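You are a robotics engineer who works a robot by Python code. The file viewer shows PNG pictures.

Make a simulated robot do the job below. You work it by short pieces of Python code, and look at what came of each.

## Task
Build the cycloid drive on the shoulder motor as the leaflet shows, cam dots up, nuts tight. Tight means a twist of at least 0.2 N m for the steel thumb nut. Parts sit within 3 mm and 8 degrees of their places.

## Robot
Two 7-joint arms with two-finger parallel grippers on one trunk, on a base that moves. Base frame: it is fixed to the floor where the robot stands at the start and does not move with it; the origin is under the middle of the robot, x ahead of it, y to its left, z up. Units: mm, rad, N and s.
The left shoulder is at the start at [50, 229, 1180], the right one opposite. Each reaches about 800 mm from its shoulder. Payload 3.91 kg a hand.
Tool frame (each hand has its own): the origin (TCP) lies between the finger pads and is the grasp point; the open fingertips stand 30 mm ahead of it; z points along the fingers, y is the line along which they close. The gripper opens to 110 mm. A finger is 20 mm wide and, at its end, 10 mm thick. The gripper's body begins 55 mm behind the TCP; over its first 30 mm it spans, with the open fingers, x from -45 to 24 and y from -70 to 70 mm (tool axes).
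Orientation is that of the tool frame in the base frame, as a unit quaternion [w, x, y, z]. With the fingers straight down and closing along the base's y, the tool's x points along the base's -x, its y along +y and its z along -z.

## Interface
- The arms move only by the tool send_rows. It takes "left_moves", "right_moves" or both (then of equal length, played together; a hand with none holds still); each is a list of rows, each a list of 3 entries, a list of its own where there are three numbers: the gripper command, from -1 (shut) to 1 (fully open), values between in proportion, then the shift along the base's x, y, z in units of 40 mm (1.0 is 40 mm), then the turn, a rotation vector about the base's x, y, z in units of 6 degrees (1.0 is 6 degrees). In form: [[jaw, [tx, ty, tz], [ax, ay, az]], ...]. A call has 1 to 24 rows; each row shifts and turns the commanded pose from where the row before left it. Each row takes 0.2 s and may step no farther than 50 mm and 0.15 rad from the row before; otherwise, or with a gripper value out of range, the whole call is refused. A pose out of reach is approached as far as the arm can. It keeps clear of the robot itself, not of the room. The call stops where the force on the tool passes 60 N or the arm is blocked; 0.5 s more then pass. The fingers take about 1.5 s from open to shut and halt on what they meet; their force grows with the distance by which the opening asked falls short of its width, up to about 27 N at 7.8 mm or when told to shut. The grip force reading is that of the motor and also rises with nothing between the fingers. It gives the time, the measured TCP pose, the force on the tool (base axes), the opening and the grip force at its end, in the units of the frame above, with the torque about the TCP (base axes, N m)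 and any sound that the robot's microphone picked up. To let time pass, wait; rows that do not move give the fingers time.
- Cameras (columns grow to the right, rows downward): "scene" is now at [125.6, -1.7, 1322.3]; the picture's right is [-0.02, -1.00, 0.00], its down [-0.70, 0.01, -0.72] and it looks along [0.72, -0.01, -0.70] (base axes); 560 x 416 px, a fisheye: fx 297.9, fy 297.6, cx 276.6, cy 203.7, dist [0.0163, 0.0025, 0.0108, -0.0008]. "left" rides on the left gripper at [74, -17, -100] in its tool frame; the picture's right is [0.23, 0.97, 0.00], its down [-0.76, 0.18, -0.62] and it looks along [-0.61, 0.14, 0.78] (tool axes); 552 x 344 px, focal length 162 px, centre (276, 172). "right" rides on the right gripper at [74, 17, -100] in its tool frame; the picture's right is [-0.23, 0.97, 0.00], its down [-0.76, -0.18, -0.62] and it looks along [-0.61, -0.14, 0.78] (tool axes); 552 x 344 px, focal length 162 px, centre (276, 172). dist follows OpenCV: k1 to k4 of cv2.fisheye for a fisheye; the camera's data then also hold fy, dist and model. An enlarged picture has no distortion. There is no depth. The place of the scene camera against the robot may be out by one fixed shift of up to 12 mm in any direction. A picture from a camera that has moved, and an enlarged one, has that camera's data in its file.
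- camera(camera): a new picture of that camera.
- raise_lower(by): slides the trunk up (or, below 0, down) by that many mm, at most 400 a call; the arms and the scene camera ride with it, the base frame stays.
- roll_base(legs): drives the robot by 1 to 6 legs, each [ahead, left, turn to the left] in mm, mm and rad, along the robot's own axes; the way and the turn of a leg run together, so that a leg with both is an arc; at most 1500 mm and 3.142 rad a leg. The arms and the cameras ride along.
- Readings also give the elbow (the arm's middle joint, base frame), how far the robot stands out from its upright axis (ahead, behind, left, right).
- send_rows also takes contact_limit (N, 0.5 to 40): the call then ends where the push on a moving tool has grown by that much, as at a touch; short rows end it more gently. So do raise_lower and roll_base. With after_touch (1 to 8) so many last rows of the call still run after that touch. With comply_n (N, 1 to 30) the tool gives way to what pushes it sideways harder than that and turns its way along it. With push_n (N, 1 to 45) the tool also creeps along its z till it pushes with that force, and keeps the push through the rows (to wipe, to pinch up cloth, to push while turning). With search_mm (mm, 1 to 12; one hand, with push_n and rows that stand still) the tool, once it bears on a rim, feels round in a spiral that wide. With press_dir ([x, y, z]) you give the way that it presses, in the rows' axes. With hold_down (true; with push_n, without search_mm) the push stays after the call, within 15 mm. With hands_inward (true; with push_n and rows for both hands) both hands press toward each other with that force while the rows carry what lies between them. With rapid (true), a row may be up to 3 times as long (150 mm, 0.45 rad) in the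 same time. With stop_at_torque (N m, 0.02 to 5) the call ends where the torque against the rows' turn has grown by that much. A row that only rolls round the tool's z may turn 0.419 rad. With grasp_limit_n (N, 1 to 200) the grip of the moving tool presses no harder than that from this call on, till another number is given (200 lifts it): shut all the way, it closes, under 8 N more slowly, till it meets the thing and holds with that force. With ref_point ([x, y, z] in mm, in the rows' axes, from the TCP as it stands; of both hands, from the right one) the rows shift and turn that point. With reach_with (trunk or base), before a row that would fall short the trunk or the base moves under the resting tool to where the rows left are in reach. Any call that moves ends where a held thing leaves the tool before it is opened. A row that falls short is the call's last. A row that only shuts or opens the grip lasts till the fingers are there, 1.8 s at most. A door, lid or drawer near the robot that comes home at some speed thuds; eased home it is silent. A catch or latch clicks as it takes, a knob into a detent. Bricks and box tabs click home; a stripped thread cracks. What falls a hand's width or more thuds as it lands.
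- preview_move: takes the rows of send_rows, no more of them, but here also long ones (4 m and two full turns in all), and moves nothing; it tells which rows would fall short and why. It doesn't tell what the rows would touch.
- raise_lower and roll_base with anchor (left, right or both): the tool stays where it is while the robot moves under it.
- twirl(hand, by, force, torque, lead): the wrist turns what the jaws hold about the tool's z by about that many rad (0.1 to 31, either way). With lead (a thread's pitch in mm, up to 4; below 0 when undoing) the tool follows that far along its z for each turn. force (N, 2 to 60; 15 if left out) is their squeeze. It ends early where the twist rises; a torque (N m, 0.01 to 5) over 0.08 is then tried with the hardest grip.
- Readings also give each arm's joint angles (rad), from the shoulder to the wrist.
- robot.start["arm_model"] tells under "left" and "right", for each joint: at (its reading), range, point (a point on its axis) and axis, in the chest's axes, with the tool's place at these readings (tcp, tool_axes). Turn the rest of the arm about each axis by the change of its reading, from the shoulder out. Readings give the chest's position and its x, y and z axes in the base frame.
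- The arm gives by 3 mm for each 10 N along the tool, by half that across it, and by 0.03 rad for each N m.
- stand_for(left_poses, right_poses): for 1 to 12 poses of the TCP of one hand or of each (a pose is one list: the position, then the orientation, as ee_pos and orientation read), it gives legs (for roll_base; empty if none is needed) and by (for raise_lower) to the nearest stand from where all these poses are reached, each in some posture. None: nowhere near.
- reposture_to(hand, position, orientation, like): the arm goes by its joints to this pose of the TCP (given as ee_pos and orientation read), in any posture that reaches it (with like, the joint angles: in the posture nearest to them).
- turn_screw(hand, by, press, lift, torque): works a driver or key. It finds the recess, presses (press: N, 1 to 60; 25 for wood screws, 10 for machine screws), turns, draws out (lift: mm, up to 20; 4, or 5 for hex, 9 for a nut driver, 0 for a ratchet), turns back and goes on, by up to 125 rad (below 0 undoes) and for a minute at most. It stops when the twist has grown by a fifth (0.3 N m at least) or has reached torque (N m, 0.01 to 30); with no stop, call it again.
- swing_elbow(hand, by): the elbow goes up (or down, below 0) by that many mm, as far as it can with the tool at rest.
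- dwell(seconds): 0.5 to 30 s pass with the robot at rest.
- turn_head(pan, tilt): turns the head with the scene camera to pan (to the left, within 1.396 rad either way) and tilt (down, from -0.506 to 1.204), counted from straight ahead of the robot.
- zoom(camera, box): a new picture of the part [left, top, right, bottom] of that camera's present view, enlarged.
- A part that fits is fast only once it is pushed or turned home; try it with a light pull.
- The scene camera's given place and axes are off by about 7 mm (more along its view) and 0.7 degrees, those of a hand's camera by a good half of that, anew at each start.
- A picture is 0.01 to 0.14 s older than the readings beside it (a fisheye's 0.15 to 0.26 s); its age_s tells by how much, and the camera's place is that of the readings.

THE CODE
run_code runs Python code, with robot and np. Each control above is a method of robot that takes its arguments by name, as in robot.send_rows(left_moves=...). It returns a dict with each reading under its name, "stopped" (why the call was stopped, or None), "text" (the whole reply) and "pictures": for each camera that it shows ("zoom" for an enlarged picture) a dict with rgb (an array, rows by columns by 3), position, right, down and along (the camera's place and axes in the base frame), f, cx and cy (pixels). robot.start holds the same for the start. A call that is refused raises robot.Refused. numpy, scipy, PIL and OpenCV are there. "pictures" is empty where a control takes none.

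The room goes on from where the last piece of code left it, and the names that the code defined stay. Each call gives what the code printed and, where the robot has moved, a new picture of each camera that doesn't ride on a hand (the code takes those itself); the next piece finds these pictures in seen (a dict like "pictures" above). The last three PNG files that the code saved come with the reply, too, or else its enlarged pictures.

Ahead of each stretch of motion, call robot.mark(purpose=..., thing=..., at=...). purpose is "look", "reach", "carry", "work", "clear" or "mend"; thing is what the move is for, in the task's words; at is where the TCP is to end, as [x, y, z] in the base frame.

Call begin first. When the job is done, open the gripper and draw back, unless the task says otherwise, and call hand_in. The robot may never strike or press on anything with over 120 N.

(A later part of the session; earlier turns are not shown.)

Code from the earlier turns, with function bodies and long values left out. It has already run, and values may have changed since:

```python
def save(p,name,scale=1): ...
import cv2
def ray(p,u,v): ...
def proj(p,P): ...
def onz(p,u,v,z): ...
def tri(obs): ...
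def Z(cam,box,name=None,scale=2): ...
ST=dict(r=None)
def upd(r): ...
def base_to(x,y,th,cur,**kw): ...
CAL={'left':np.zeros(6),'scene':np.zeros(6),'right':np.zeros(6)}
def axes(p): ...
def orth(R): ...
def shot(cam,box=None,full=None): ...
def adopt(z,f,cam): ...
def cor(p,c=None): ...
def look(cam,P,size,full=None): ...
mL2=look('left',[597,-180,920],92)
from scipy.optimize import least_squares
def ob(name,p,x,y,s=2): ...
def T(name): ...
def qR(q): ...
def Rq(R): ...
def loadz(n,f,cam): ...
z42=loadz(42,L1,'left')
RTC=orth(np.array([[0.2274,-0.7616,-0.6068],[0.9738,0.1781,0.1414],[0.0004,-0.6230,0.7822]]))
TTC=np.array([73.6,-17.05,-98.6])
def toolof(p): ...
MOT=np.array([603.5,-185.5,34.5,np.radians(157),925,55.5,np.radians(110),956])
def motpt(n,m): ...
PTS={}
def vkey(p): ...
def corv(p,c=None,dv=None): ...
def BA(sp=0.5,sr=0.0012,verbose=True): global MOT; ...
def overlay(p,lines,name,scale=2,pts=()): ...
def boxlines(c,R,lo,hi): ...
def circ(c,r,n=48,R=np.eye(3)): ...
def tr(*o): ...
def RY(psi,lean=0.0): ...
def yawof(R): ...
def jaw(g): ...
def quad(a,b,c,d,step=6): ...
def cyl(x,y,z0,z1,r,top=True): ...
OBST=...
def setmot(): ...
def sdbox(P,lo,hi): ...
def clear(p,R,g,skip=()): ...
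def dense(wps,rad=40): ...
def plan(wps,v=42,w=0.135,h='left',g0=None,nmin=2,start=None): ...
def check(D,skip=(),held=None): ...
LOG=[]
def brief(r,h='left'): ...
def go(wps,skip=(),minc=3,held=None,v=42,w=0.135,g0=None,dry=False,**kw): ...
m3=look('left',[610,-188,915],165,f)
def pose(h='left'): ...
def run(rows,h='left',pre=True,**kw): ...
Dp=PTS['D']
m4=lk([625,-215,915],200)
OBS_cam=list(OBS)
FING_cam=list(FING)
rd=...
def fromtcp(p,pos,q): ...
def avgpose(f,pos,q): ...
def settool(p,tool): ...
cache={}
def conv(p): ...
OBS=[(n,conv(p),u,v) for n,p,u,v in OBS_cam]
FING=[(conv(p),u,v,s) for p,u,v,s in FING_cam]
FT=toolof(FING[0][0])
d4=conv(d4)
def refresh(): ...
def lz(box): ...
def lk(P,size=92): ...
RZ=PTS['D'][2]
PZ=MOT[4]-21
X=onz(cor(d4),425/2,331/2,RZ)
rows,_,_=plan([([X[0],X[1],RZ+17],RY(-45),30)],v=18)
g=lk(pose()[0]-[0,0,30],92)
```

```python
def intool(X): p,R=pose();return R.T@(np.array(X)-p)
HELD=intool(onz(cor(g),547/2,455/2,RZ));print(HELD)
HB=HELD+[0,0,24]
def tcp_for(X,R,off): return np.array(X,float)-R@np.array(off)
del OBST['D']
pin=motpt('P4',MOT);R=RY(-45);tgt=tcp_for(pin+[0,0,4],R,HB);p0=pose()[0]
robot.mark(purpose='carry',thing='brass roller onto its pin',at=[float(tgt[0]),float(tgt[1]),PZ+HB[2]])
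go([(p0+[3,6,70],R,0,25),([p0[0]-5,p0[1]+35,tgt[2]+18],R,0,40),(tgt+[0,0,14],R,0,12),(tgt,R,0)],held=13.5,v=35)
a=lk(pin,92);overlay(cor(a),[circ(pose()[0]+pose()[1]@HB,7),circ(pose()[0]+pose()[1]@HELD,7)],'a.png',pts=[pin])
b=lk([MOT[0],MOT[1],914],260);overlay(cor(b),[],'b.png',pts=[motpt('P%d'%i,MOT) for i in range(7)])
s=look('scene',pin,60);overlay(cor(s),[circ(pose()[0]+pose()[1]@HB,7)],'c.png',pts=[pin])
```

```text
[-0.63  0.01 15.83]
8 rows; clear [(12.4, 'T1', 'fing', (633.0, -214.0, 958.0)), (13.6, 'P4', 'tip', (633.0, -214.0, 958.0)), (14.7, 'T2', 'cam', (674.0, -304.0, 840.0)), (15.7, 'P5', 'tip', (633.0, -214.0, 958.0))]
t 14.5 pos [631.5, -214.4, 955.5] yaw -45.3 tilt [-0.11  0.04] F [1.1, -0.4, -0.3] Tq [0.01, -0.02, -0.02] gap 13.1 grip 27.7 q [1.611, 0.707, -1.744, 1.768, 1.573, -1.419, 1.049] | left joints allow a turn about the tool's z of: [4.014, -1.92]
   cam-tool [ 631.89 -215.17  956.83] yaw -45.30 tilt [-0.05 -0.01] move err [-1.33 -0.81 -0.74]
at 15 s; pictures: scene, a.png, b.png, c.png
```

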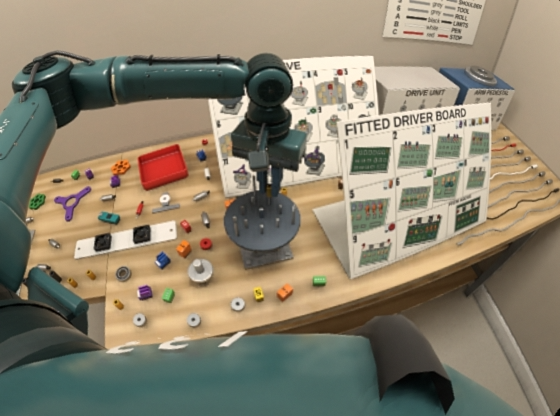

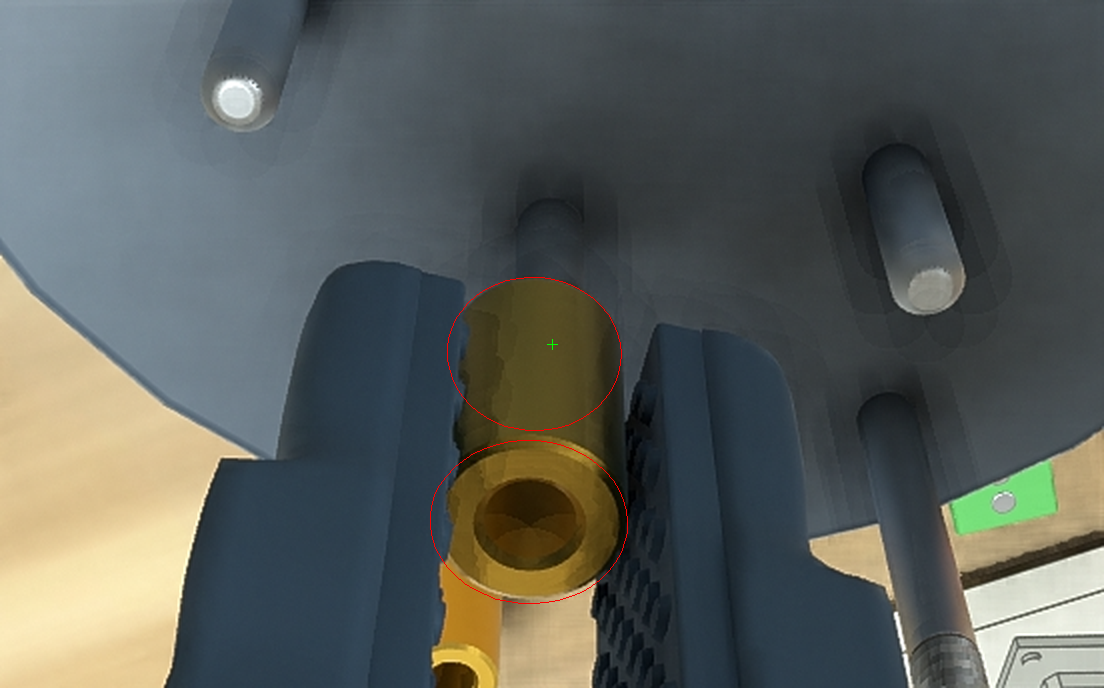

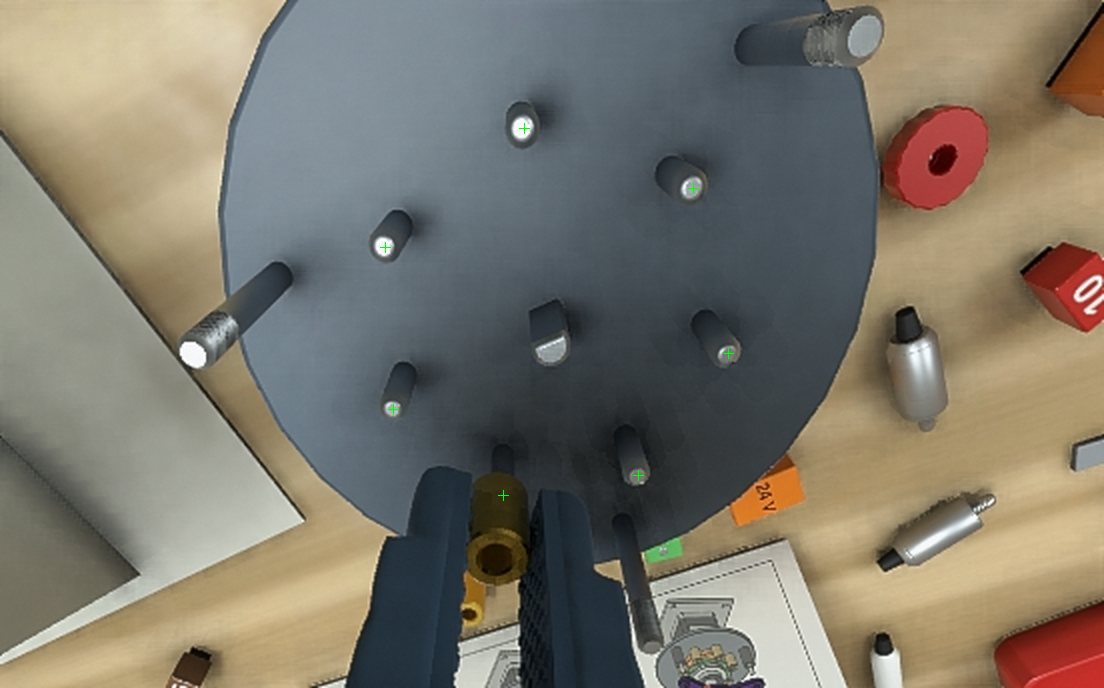

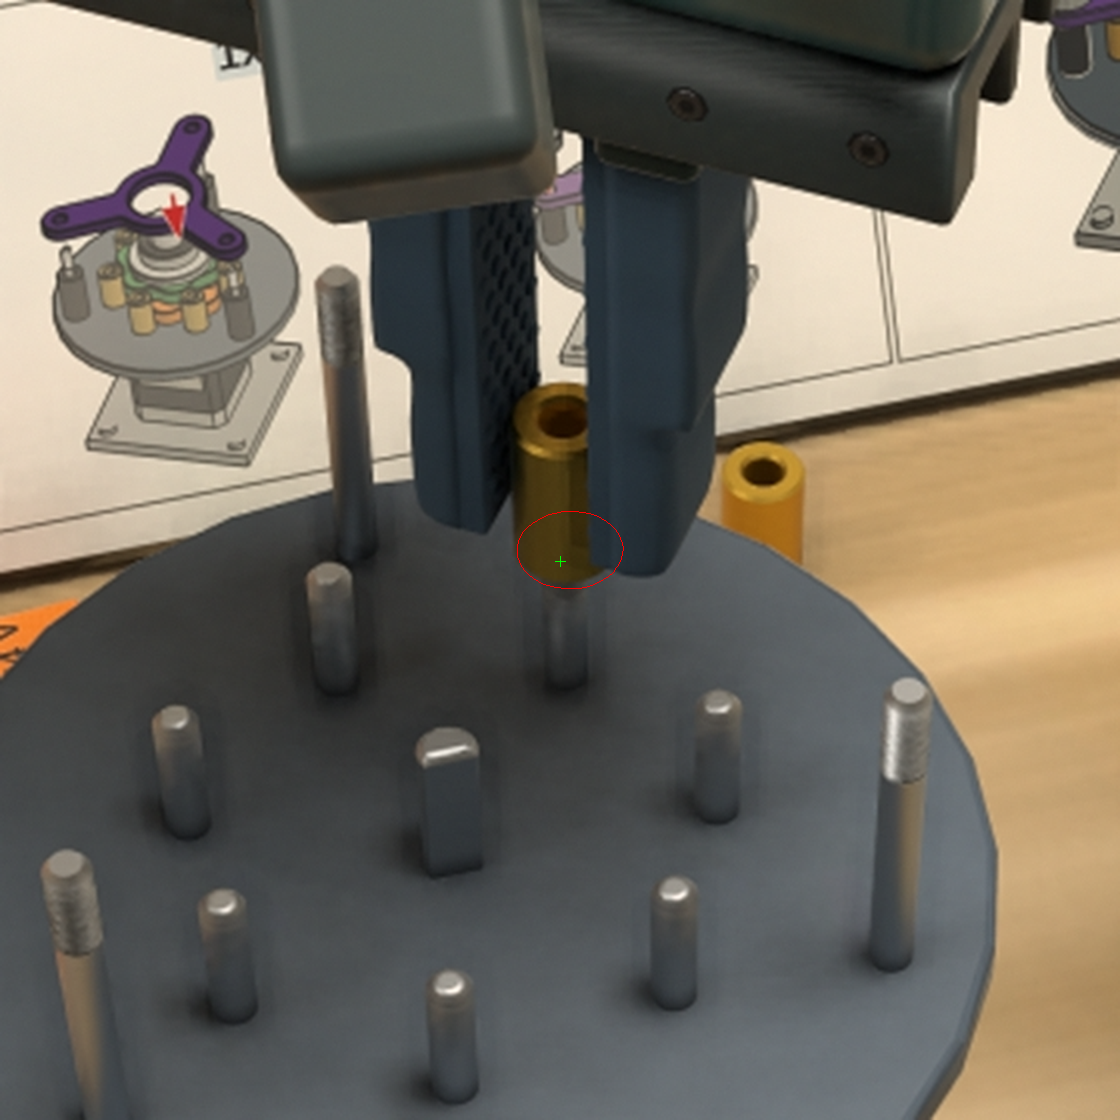

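```python
import time
from scipy.ndimage import map_coordinates,gaussian_filter
def warp(p,X,half,res=0.1):
    "top view (x up, y left) of the plane z=X[2]"
    a=np.arange(-half,half+1e-6,res);dx,dy=np.meshgrid(-a,-a,indexing='ij')
    uv=proj(p,np.stack([X[0]+dx.ravel(),X[1]+dy.ravel(),0*dx.ravel()+X[2]],1))-0.5
    m=uv.reshape(len(a),len(a),2).astype('float32')
    return cv2.remap(np.asarray(p['rgb']).astype('float32'),m[...,0],m[...,1],cv2.INTER_CUBIC,borderMode=cv2.BORDER_CONSTANT,borderValue=0),a
def findc(p,X,radii,search=2.5,res=0.1,sig=0.12,prof=False):
    X=np.array(X,float);half=np.ceil(max(radii)+search+1);W,a=warp(p,X,half,res)
    G=np.log(np.maximum(W,0)+12);gi=gaussian_filter(G,(sig/res,sig/res,0),order=(1,0,0));gj=gaussian_filter(G,(sig/res,sig/res,0),order=(0,1,0))
    th=np.linspace(0,2*np.pi,90,endpoint=False);c0=(len(a)-1)/2
    def score(ci,cj,rr):
        ci=np.asarray(ci)[...,None];cj=np.asarray(cj)[...,None];s=0
        for r in rr:
            I=ci+r/res*np.cos(th);J=cj+r/res*np.sin(th)
            A=np.stack([map_coordinates(gi[...,k],[I,J],order=1) for k in range(3)],-1);B=np.stack([map_coordinates(gj[...,k],[I,J],order=1) for k in range(3)],-1)
            rad=np.linalg.norm(A*np.cos(th)[:,None]+B*np.sin(th)[:,None],axis=-1);tan=np.linalg.norm(-A*np.sin(th)[:,None]+B*np.cos(th)[:,None],axis=-1)
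            s=s+np.sqrt(np.maximum(rad-tan,0)).mean(-1)
        return s/len(rr)
    o=np.arange(-search,search+1e-6,0.2)/res;I,J=np.meshgrid(c0+o,c0+o,indexing='ij');S=score(I,J,radii);k=np.unravel_index(S.argmax(),S.shape)
    o=np.arange(-.3,.301,.04)/res;I,J=np.meshgrid(I[k]+o,J[k]+o,indexing='ij');S=score(I,J,radii);k=np.unravel_index(S.argmax(),S.shape)
    Y=X+[-(I[k]-c0)*res,-(J[k]-c0)*res,0]
    if prof:
        rr=np.arange(1,max(radii)+1,0.05);pr=np.array([score(I[k],J[k],[r]) for r in rr])
        print('  peaks',[(round(rr[i],2),round(float(pr[i]),2)) for i in range(1,len(rr)-1) if pr[i]>pr[i-1] and pr[i]>=pr[i+1] and pr[i]>0.06])
    return Y,float(S[k])
for n in ['P0','P1','P2','P3','P5','P6']:
    X=motpt(n,MOT);z=cor(lk(X,92));Y,s=findc(z,X,[1.6],prof=True);print(n,Y-X,s)
for n in ['T0','T2']:
    X=motpt(n,MOT);z=cor(lk(X,92));Y,s=findc(z,X,[2.1],prof=True);print(n,Y-X,s)
X=pose()[0]+pose()[1]@HELD;Y,s=findc(cor(a),X,[3.3,3.9,7],prof=True);print(Y-X,s)
Y,s=findc(cor(d4),PTS['D'],[3.3,3.9,7],prof=True);print(Y,s)
```

```text
  peaks [(np.float64(1.55), 0.45)]
P0 [-0.28 -0.52  0.  ] 0.4436849167483156
  peaks [(np.float64(1.65), 0.41)]
P1 [-0.32 -0.24  0.  ] 0.40729078338953506
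  peaks [(np.float64(1.55), 0.31), (np.float64(1.9), 0.24)]
P2 [-0.12 -0.52  0.  ] 0.3042810464757417
  peaks [(np.float64(1.2), 0.09), (np.float64(1.6), 0.25), (np.float64(2.0), 0.22), (np.float64(2.2), 0.23), (np.float64(2.3), 0.23)]
P3 [ 0.  -0.6  0. ] 0.25041524109240754
  peaks [(np.float64(1.1), 0.16), (np.float64(1.7), 0.4), (np.float64(2.5), 0.11)]
P5 [-0.24 -0.08  0.  ] 0.38522701586922437
  peaks [(np.float64(1.7), 0.46)]
P6 [-0.28 -0.08  0.  ] 0.4420511901081963
  peaks [(np.float64(2.0), 0.47), (np.float64(2.45), 0.16), (np.float64(2.95), 0.09)]
T0 [-0.08 -0.16  0.  ] 0.3737603514963291
  peaks [(np.float64(2.0), 0.65), (np.float64(2.4), 0.11), (np.float64(3.0), 0.12)]
T2 [-0.16 -0.48  0.  ] 0.5717044892356818
  peaks [(np.float64(3.25), 0.36), (np.float64(4.0), 0.22), (np.float64(4.3), 0.26), (np.float64(5.2), 0.07), (np.float64(5.95), 0.23), (np.float64(6.6), 0.25), (np.float64(7.0), 0.31), (np.float64(7.5), 0.09), (np.float64(7.7), 0.1)]
[-0.32  0.28  0.  ] 0.28800489687264547
  peaks [(np.float64(2.15), 0.12), (np.float64(2.3), 0.12), (np.float64(2.75), 0.09), (np.float64(3.25), 0.36), (np.float64(3.85), 0.37), (np.float64(4.1), 0.33), (np.float64(5.7), 0.06), (np.float64(6.2), 0.19), (np.float64(6.95), 0.3)]
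[ 673.77 -303.99  823.68] 0.3316777754393542
at 15 s; pictures: 118_zoom.png, 119_zoom.png, 120_zoom.png
```

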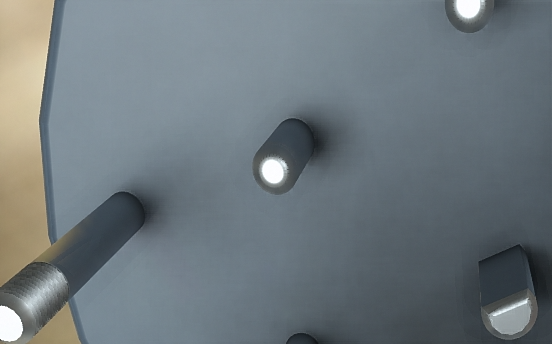

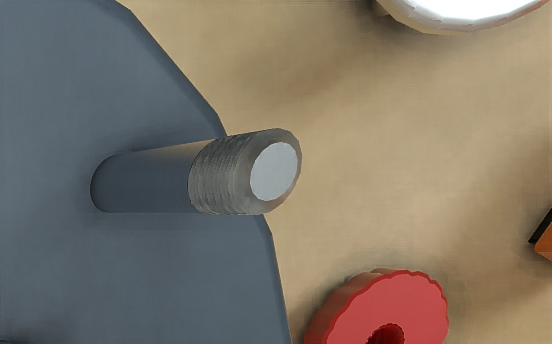

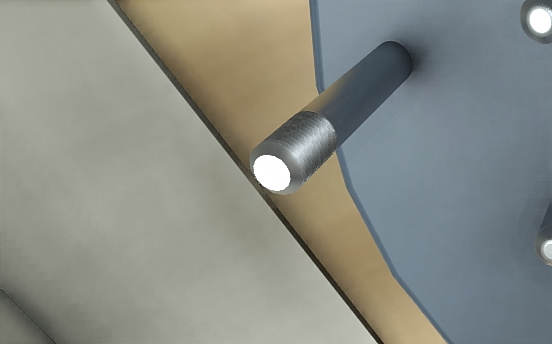

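```python
def findc(p,X,radii,search=2.5,res=0.1,sig=0.12,prof=False):
    "radii: r or (r,dz) with dz the circle's height relative to X"
    X=np.array(X,float);radii=[(r,0) if np.isscalar(r) else r for r in radii]
    v=X-p['position'];sl=v[:2]/v[2]
    half=np.ceil(max(r+abs(dz)*np.linalg.norm(sl) for r,dz in radii)+search+1);W,a=warp(p,X,half,res)
    G=np.log(np.maximum(W,0)+12);gi=gaussian_filter(G,(sig/res,sig/res,0),order=(1,0,0));gj=gaussian_filter(G,(sig/res,sig/res,0),order=(0,1,0))
    th=np.linspace(0,2*np.pi,90,endpoint=False);c0=(len(a)-1)/2
    def score(ci,cj,rr):
        ci=np.asarray(ci)[...,None];cj=np.asarray(cj)[...,None];s=0
        for r,dz in rr:
            k=v[2]/(v[2]+dz);sh=-sl*dz*k
            I=ci-sh[0]/res+k*r/res*np.cos(th);J=cj-sh[1]/res+k*r/res*np.sin(th)
            A=np.stack([map_coordinates(gi[...,k],[I,J],order=1) for k in range(3)],-1);B=np.stack([map_coordinates(gj[...,k],[I,J],order=1) for k in range(3)],-1)
            rad=np.linalg.norm(A*np.cos(th)[:,None]+B*np.sin(th)[:,None],axis=-1);tan=np.linalg.norm(-A*np.sin(th)[:,None]+B*np.cos(th)[:,None],axis=-1)
            s=s+np.sqrt(np.maximum(rad-tan,0)).mean(-1)
        return s/len(rr)
    o=np.arange(-search,search+1e-6,0.2)/res;I,J=np.meshgrid(c0+o,c0+o,indexing='ij');S=score(I,J,radii);k=np.unravel_index(S.argmax(),S.shape)
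    o=np.arange(-.3,.301,.04)/res;I,J=np.meshgrid(I[k]+o,J[k]+o,indexing='ij');S=score(I,J,radii);k=np.unravel_index(S.argmax(),S.shape)
    Y=X+[-(I[k]-c0)*res,-(J[k]-c0)*res,0]
    if prof:
        rr=np.arange(1,max(r for r,_ in radii)+1,0.05);pr=np.array([score(I[k],J[k],[(r,0)]) for r in rr])
        print('  peaks',[(round(float(rr[i]),2),round(float(pr[i]),2)) for i in range(1,len(rr)-1) if pr[i]>pr[i-1] and pr[i]>=pr[i+1] and pr[i]>0.1])
    return Y,float(S[k])
ROLL=[(3.25,-0.7),(3.95,0),(6.4,0),(7,-0.6)]
ON={}   # pins that carry a roller
def visible(X,extra=8):
    p,R=pose();c=cor(ST['f']);u,v=proj(c,X)
    if (X-c['position'])@c['along']<20 or not(10<u<542 and 8<v<336): return False
    g=ST['r']['left_finger_gap'];t=np.linspace(0.02,1,80)[:,None];P=((c['position']*(1-t)+X*t)-p)@R
    A=P.copy();A[:,1]=np.abs(A[:,1])
    d=min(sdbox(A,[-10,g/2,-55],[10,g/2+13,30]).min(),sdbox(P,[-24,-55,-100],[24,55,-55]).min())
    if ST.get('held'): d=min(d,sdbox(P,*ST['held']).min())
    return d>2.5
def feats():
    F=[]
    for i in range(7):
        X=motpt('P%d'%i,MOT)
        F.append(('R%d'%i,X+[0,0,3],ROLL) if i in ON else ('P%d'%i,X,[1.6]))
    for i in range(3): F.append(('T%d'%i,motpt('T%d'%i,MOT),[2.0]))
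    return F
def seemotor(guess=np.zeros(3),search=2.5,add=False,skip=()):
    ob_=[]
    for n,X,rr in feats():
        if n in skip or not visible(X+guess): continue
        z=lk(X+guess,92);Y,s=findc(cor(z),X+guess,rr,search)
        if s>0.17: ob_.append((n,X,z,Y,s))
    def res(d):
        out=[]
        for n,X,z,Y,s in ob_:
            o=cor(z)['position'];Q=X+d[:3]+d[3]*np.array([-(X[1]-MOT[1]),X[0]-MOT[0],0]);out+=list((o+(Y-o)*(Q[2]-o[2])/(Y[2]-o[2])-Q)[:2]/0.12)
        return np.array(out+[(d[2]-guess[2])/1.5,d[3]/0.003])
    s=least_squares(res,list(guess)+[0],loss='cauchy',f_scale=1.5);e=np.linalg.norm(res(s.x)[:-2].reshape(-1,2),axis=1)*0.12
    print('motor offset',s.x[:3],'yaw %.2f'%np.degrees(s.x[3]),{o[0]:round(float(x),2) for o,x in zip(ob_,e)})
    if add:
        for (n,X,z,Y,_),x in zip(ob_,e):
            if n[0]!='R' and x<0.4: OBS.append((n,z,*proj(cor(z),Y)))
    ST['md']=s.x;return s.x[:3]
def seeheld(H,rr=ROLL,search=2.0,size=92):
    p,R=pose();X=p+R@H;z=lk(X,size);Y,s=findc(cor(z),X,rr,search);H2=intool(Y);print('held',H2,'score %.2f'%s);return H2,z
ST['held']=([-8,-8,10],[8,8,41])
d=seemotor(add=True);HELD,z=seeheld(HELD);HB=HELD+[0,0,24]
p,R=pose();err=pin+d-(p+R@HB);print('err',err)
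overlay(cor(z),[circ(p+R@HELD,3.95),circ(p+R@HELD-[0,0,.7],3.25),circ(p+R@HB,7)],'a.png',pts=[pin+d])
```

```text
motor offset [-0.26 -0.32  0.36] yaw -0.03 {'P0': 0.21, 'P1': 0.15, 'P2': 0.22, 'P3': 0.23, 'P5': 0.37, 'P6': 0.31, 'T0': 0.06, 'T1': 0.11, 'T2': 0.11}
held [-0.66  0.06 15.83] score 0.39
err [ 1.05  0.48 -2.9 ]
at 15 s; pictures: a.png
```

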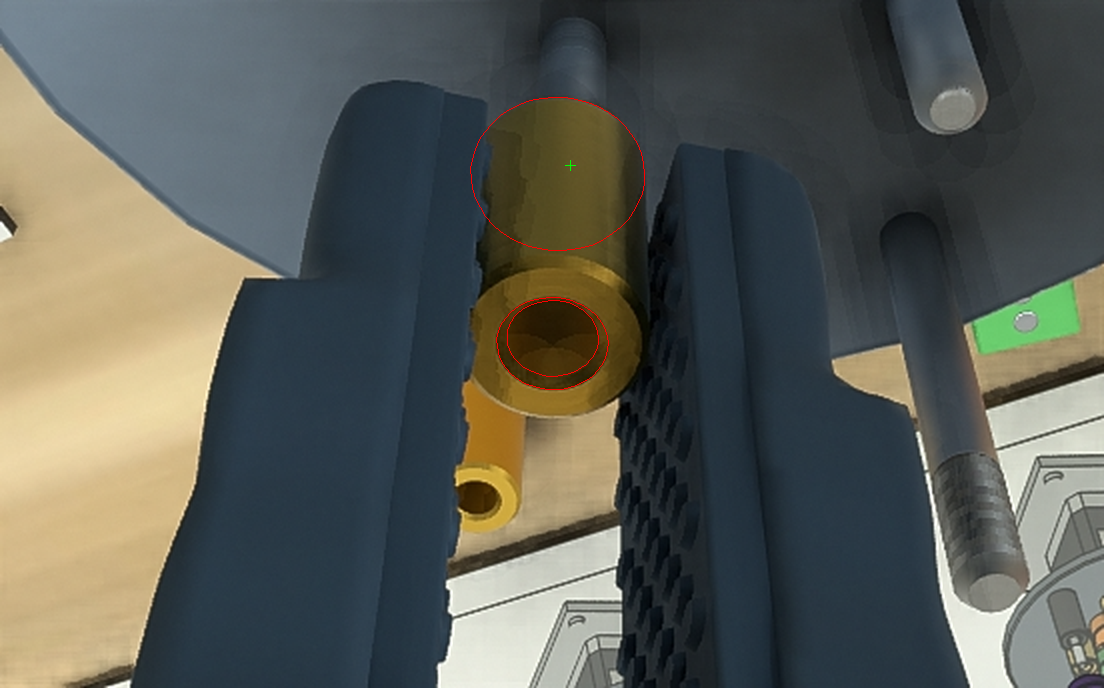

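```python
def row(g,d=(0,0,0),rv=(0,0,0)): return [g,[float(x)/40 for x in d],[float(x)/6 for x in rv]]   # mm, degrees
dz=-(2.9+21+1.0)
rows=[row(-1,[err[0],err[1],-1.0])]+[row(-1,[0,0,(dz+1)/5])]*5
r=run(rows,contact_limit=6)
p,R=pose();print('bottom above plate',(p+R@HB)[2]-PZ-d[2])
z=lk(p+R@HELD,130);save(z,'a.png',2)
s=look('scene',pin,60);save(s,'b.png',2)
```

```text
t 16.1 pos [632.7, -213.9, 932.5] yaw -45.3 tilt [-0.19 -0.17] F [-1.3, -2.6, 0.6] Tq [-0.09, 0.02, -0.01] gap 13.1 grip 26.7 q [1.564, 0.705, -1.759, 1.754, 1.532, -1.379, 1.042] | left joints allow a turn about the tool's z of: [4.014, -1.92]
   cam-tool [ 633.39 -214.47  933.6 ] yaw -45.35 tilt [-0.16 -0.25] move err [0.45 0.23 1.67]
bottom above plate 0.6730366662921963
at 16 s; pictures: scene, a.png, b.png
```

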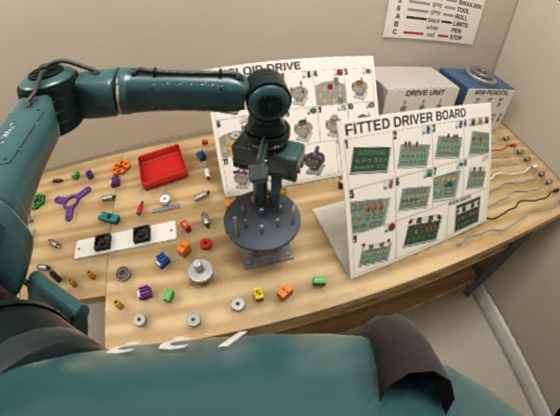

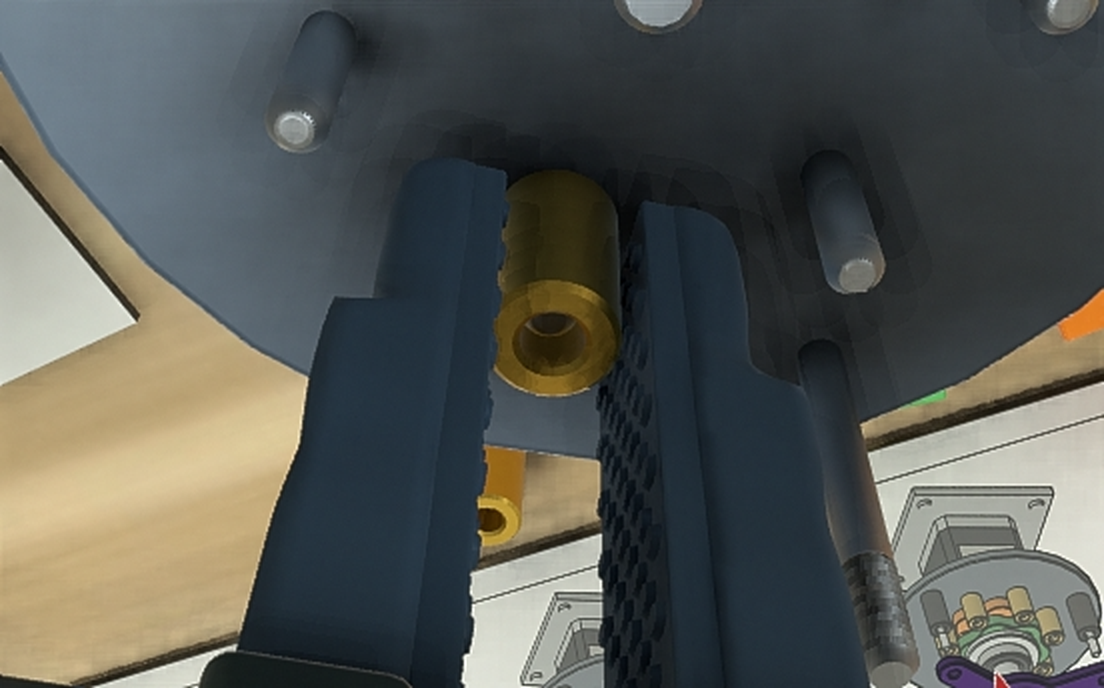

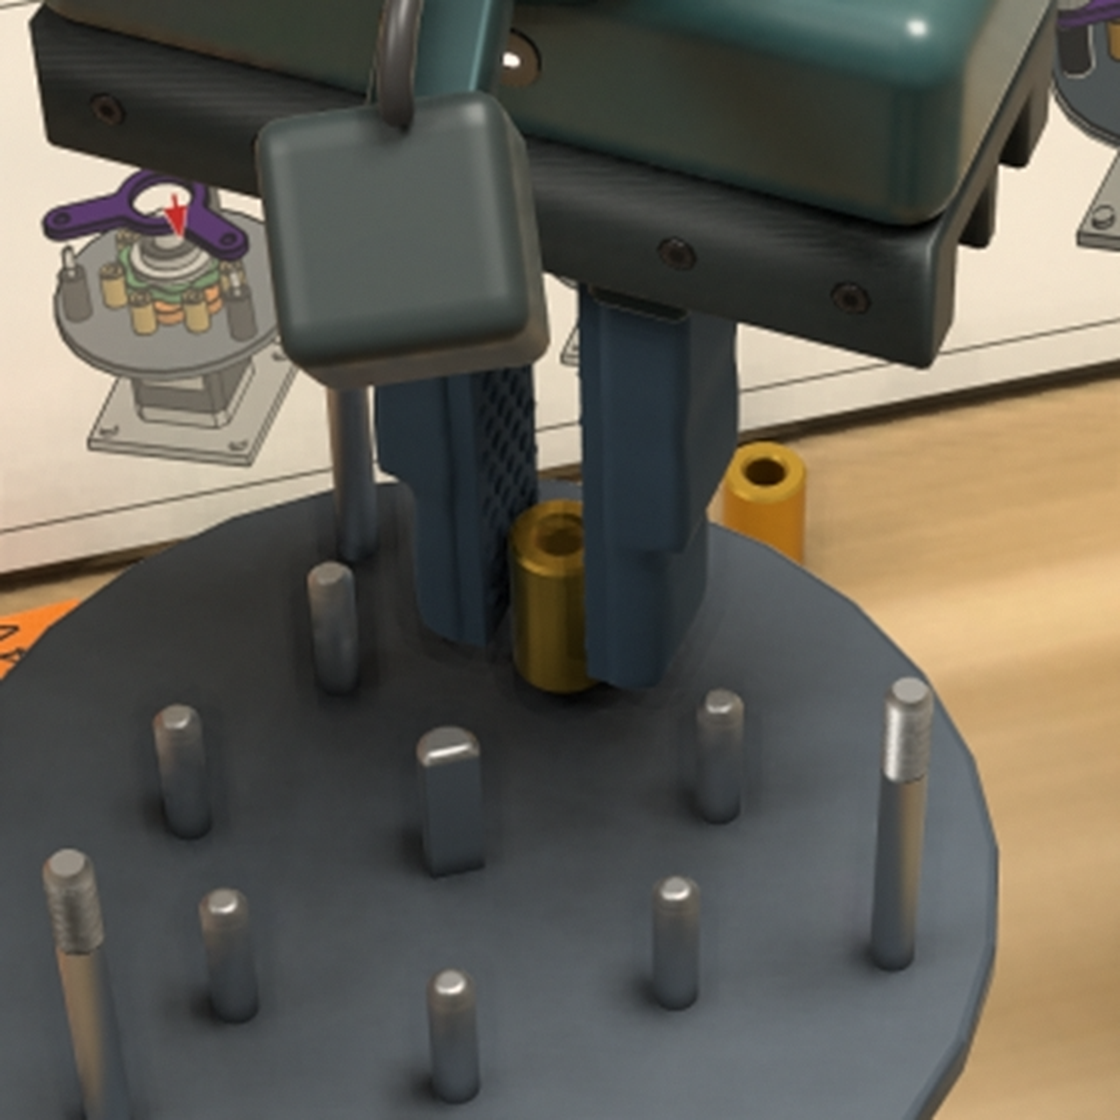

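```python
def seated(i):
    ON[i]=True;p=motpt('P%d'%i,MOT);OBST.pop('P%d'%i,None);OBST['roll%d'%i]=cyl(p[0],p[1],PZ,PZ+24,7)
def release(g,thing):
    p,R=pose();robot.mark(purpose='clear',thing=thing,at=[float(p[0]),float(p[1]),float(p[2]+30)]);ST['held']=None
    return run([row(jaw(g))],pre=False)
release(21,'brass roller');seated(4)
Ep=PTS['E'];p0,R0_=pose();R=RY(-35)
robot.mark(purpose='reach',thing='brass roller behind the motor',at=[float(Ep[0]),float(Ep[1]),RZ+17])
go([(p0+[0,0,40],R0_,21,15),([Ep[0]-8,Ep[1]+3,965],R,28,40),([Ep[0],Ep[1],RZ+42],R,28)],skip=('E','roll4'),v=35)
def seepart(X,rr=ROLL,search=3.5,size=92):
    z=lk(X,size);Y,s=findc(cor(z),X,rr,search);print('part',Y,'off',Y-X,'score %.2f'%s);return Y,z
X,z=seepart(Ep);overlay(cor(z),[circ(X,3.95),circ(X-[0,0,.6],7)],'a.png')
s=look('scene',[610,-188,915],92);save(s,'b.png',2)
```

```text
t 16.8 pos [633.5, -214.3, 931.7] yaw -45.3 tilt [-0.19 -0.17] F [1.1, -0.9, 0.2] Tq [0.01, -0.01, 0.02] gap 20.8 grip 0.1 q [1.564, 0.707, -1.759, 1.756, 1.531, -1.377, 1.042] | left_mean force: [-0.37, -0.96, 0.11] | left joints allow a turn about the tool's z of: [4.014, -1.92]
   cam-tool [ 634.38 -214.13  932.33] yaw -45.33 tilt [-0.18 -0.19] move err [ 0.99  0.34 -1.27]
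8 rows; clear [(4.5, 'P3', 'tip', (634.0, -214.0, 932.0)), (6.2, 'P5', 'tip', (634.0, -214.0, 932.0)), (6.7, 'T1', 'fing', (634.0, -214.0, 932.0)), (28.4, 'cyc', 'tip', (716.0, -286.0, 866.0))]
t 18.8 pos [715.5, -285.9, 864.7] yaw -35.1 tilt [0.4  0.12] F [-0.9, 0.4, 0.3] Tq [-0.03, 0.02, 0.01] gap 27.9 grip 0.1 q [1.445, 0.438, -1.778, 1.126, 1.571, -1.286, 0.867] | left joints allow a turn about the tool's z of: [3.84, -2.094]
   cam-tool [ 715.68 -285.97  865.93] yaw -35.08 tilt [0.47 0.07] move err [-0.24 -0.27  0.25]
part [ 716.44 -286.06  823.7 ] off [ 0.52 -0.36  0.  ] score 0.40
at 19 s; pictures: scene, a.png, b.png
```

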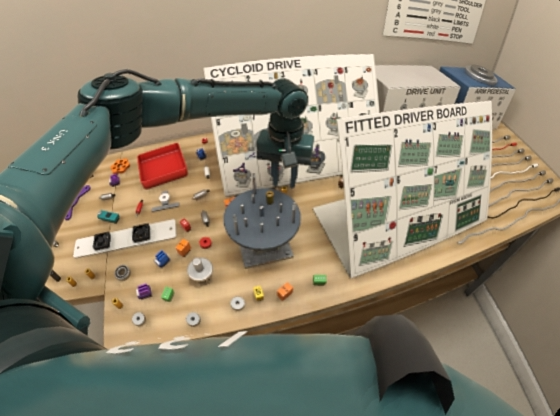

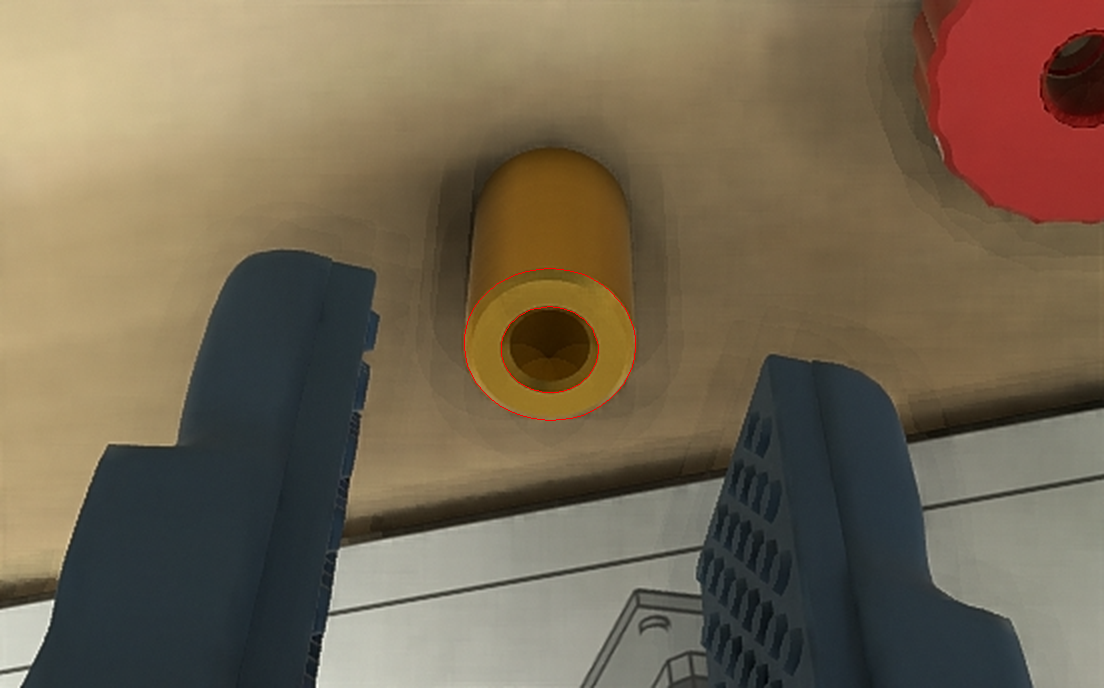

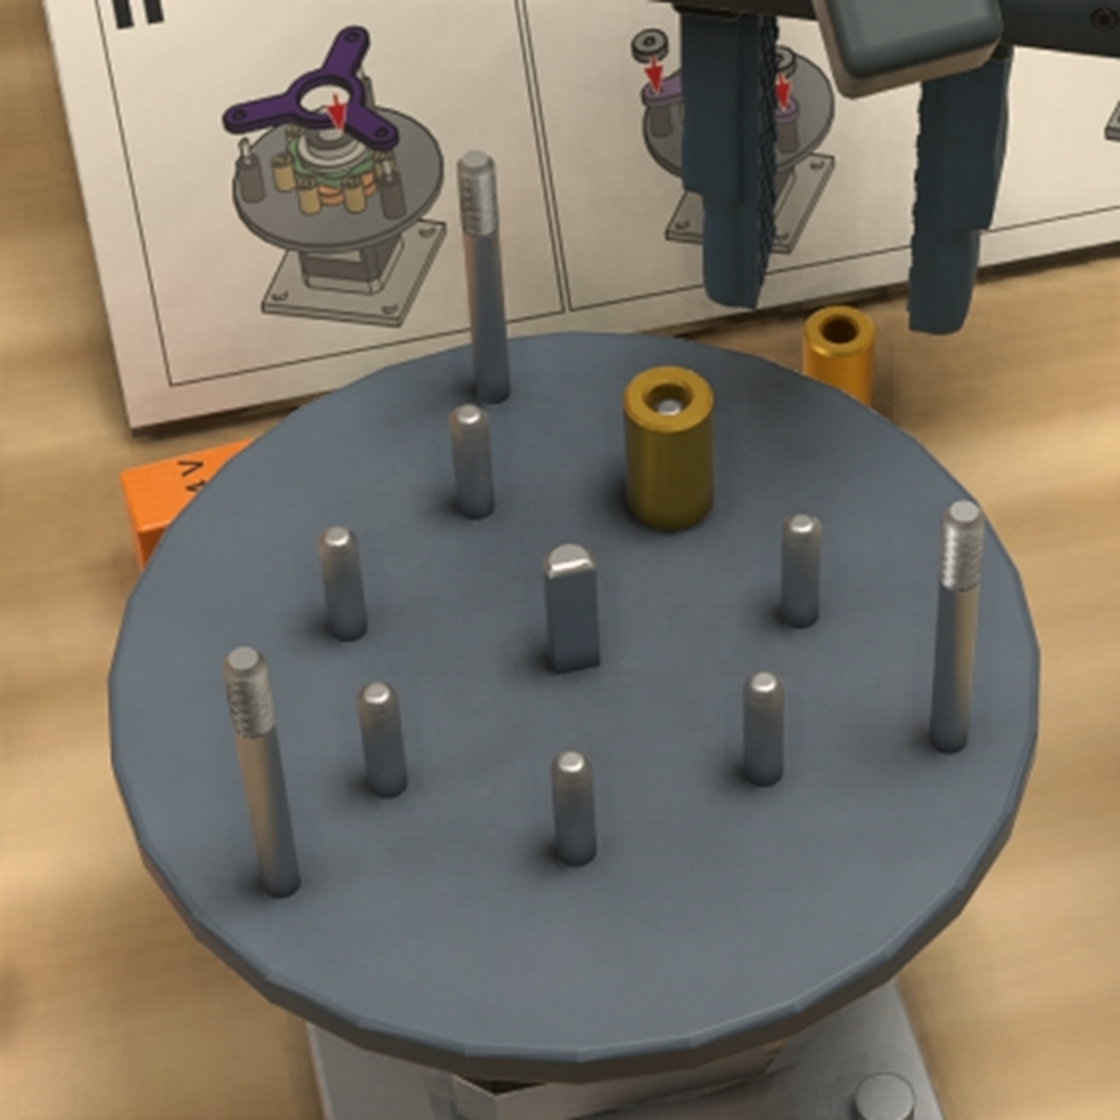

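```python
ST['cmd']=pose()[0].copy()
_run=run
def run(rows,h='left',pre=True,**kw):
    r=_run(rows,h,pre,**kw)
    if h=='left':
        c=ST['cmd']+40*np.sum([x[1] for x in rows],0);p=pose()[0]
        if r['stopped'] or any(k in kw for k in('push_n','comply_n')): c=p.copy()
        elif np.linalg.norm(r['left_wrist_force'])<2.2: c=c+0.3*(p-c)
        ST['cmd']=c;print('   cmd-meas',c-p)
    return r
def go(wps,skip=(),minc=3,held=None,v=42,w=0.135,g0=None,dry=False,extra=(),wc=0.8,**kw):
    p,R=pose();rows,poses,D=plan(wps,v=v,w=w,g0=g0,start=(p+wc*(ST['cmd']-p),R));c=check(D,skip,held);print(len(rows),'rows; clear',c)
    if dry: print(robot.preview_move(left_moves=rows[:24])['text']);return
    if c and c[0][0]<minc: raise RuntimeError('clearance')
    return run(rows+list(extra),**kw)
def bestyaw(i,rng):
    p=motpt('P%d'%i,MOT)
    for psi in rng: print(' P%d'%i,psi,clear(np.array([p[0],p[1],PZ+40]),RY(psi),21,skip=('P%d'%i,)))
def grab_roller(name,X,R,H=24,depth=16.5,rr=ROLL):
    OBST.pop(name,None)
    go([([X[0],X[1],X[2]+depth],R,28)],v=18,extra=[row(-1)],wc=0.5)
    ST['held']=([-8,-8,10],[8,8,depth+H+1]);return seeheld(intool(X),rr)
def hover(pin,R,HB,via,h=4,**kw):
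    tgt=tcp_for(pin+[0,0,h],R,HB)
    go(list(via)+[(tgt+[0,0,22],R,0,14),(tgt,R,0)],held=14,v=38,**kw)
HELD,z=grab_roller('E',X,RY(-35));HB=HELD+[0,0,24]
bestyaw(1,range(-90,-20,15))
```

```text
3 rows; clear [(13.8, 'cycfoot', 'tip', (716.0, -286.0, 840.0)), (16.0, 'cyc', 'tip', (716.0, -286.0, 840.0)), (19.8, 'roll4', 'cam', (716.0, -286.0, 840.0))]
t 20.2 pos [715.7, -286.9, 840.0] yaw -35.0 tilt [-0.29 -0.15] F [0.8, -0.2, 0.0] Tq [0.01, 0.0, 0.0] gap 13.0 grip 26.9 q [1.393, 0.417, -1.773, 1.072, 1.562, -1.25, 0.84] | left joints allow a turn about the tool's z of: [3.84, -2.094]
   cam-tool [ 715.95 -286.49  841.04] yaw -35.06 tilt [-0.27 -0.16] move err [-0.5  -0.43  0.84]
   cmd-meas [ 0.35  0.3  -0.59]
held [-0.48  0.01 17.34] score 0.38
 P1 -90 [(6.4, 'T0', 'fing'), (7.5, 'P2', 'tip'), (8.5, 'P0', 'tip')]
 P1 -75 [(5.5, 'P0', 'tip'), (5.8, 'P2', 'tip'), (9.2, 'plate', 'tip')]
 P1 -60 [(7.1, 'P0', 'tip'), (8.0, 'P2', 'tip'), (9.2, 'plate', 'tip')]
 P1 -45 [(7.7, 'P0', 'tip'), (8.3, 'T0', 'fing'), (9.2, 'plate', 'tip')]
 P1 -30 [(5.1, 'T0', 'fing'), (6.4, 'P0', 'tip'), (9.2, 'plate', 'tip')]
at 20 s; pictures: scene, 150_zoom.png
```

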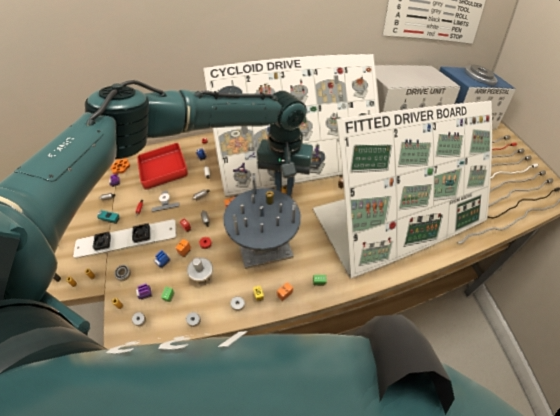

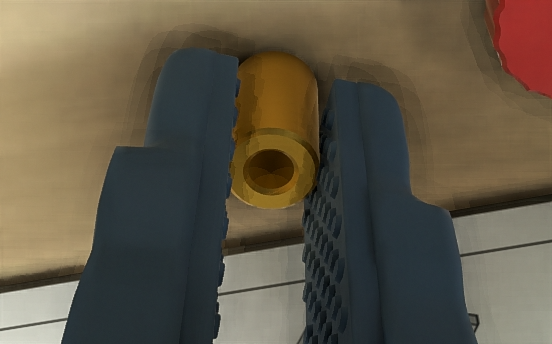

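```python
def insert(top,HELD,H,depth,rr=ROLL,lim=6,add=True,over=1.0,name='a.png'):
    "top: model point of the pin's top; depth: how far the part's bottom goes below it"
    d=seemotor(add=add);HELD,z=seeheld(HELD,rr);HB=HELD+[0,0,H];p,R=pose();err=top+d-(p+R@HB)
    overlay(cor(z),[circ(p+R@HELD,3.95),circ(p+R@HB,7)],name,pts=[top+d])
    e=err-0.5*(ST['cmd']-p);print('err',err,'applied',e)
    assert np.linalg.norm(err[:2])<4 and err[2]<-1
    dz=e[2]-depth-over;n=int(np.ceil(-dz/5))
    r=run([row(-1,[e[0],e[1],-0.7])]+[row(-1,[0,0,(dz+.7)/n])]*n,contact_limit=lim)
    p,R=pose();left=(p+R@HB)[2]-(top+d)[2]+depth;print('left to go %.1f'%left);return left
pin=motpt('P1',MOT);R=RY(-50);p0,R0_=pose()
robot.mark(purpose='carry',thing='brass roller onto its pin',at=[float(pin[0]),float(pin[1]),PZ+HB[2]])
hover(pin,R,HB,[([p0[0]-3,p0[1]+3,1002],R0_,0,55),([pin[0]+4,pin[1]-6,1002],R,0,25)])
left=insert(pin,HELD,24,21)
s=look('scene',[610,-188,915],92);save(s,'b.png',2)
```

```text
11 rows; clear [(8.8, 'T0', 'tip', (600.0, -153.0, 970.0)), (15.2, 'P1', 'tip', (600.0, -153.0, 959.0)), (16.8, 'cycfoot', 'tip', (716.0, -286.0, 841.0)), (17.5, 'cyc', 'body', (716.0, -286.0, 841.0))]
t 22.8 pos [598.9, -152.9, 957.6] yaw -49.6 tilt [-0.15 -0.06] F [0.3, 0.4, -1.2] Tq [-0.01, 0.02, 0.01] gap 13.0 grip 26.8 q [1.648, 0.876, -1.77, 2.059, 1.553, -1.426, 1.093] | left joints allow a turn about the tool's z of: [4.014, -1.92]
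   cam-tool [ 599.33 -152.34  958.49] yaw -49.65 tilt [-0.16 -0.01] move err [ 0.08  1.05 -1.07]
   cmd-meas [ 0.19 -0.53  0.33]
motor offset [-0.39 -0.19  0.51] yaw -0.03 {'P0': 0.09, 'P3': 0.06, 'P5': 0.03, 'P6': 0.1, 'T0': 0.06, 'T2': 0.23}
held [-0.47  0.04 17.34] score 0.41
err [-0.09 -1.02 -2.89] applied [-0.19 -0.76 -3.06]
t 24.5 pos [601.2, -153.3, 932.3] yaw -49.6 tilt [-0.21  0.1 ] F [-0.2, -1.0, 0.4] Tq [-0.02, 0.0, -0.03] gap 13.0 grip 27.4 q [1.597, 0.864, -1.791, 2.042, 1.499, -1.386, 1.096] | left joints allow a turn about the tool's z of: [4.014, -1.92]
   cam-tool [ 599.94 -153.56  933.36] yaw -49.63 tilt [-0.22  0.14] move err [ 0.81 -0.46 -0.07]
   cmd-meas [-0.43 -0.05  0.28]
left to go -1.2
at 25 s; pictures: scene, a.png, b.png
```

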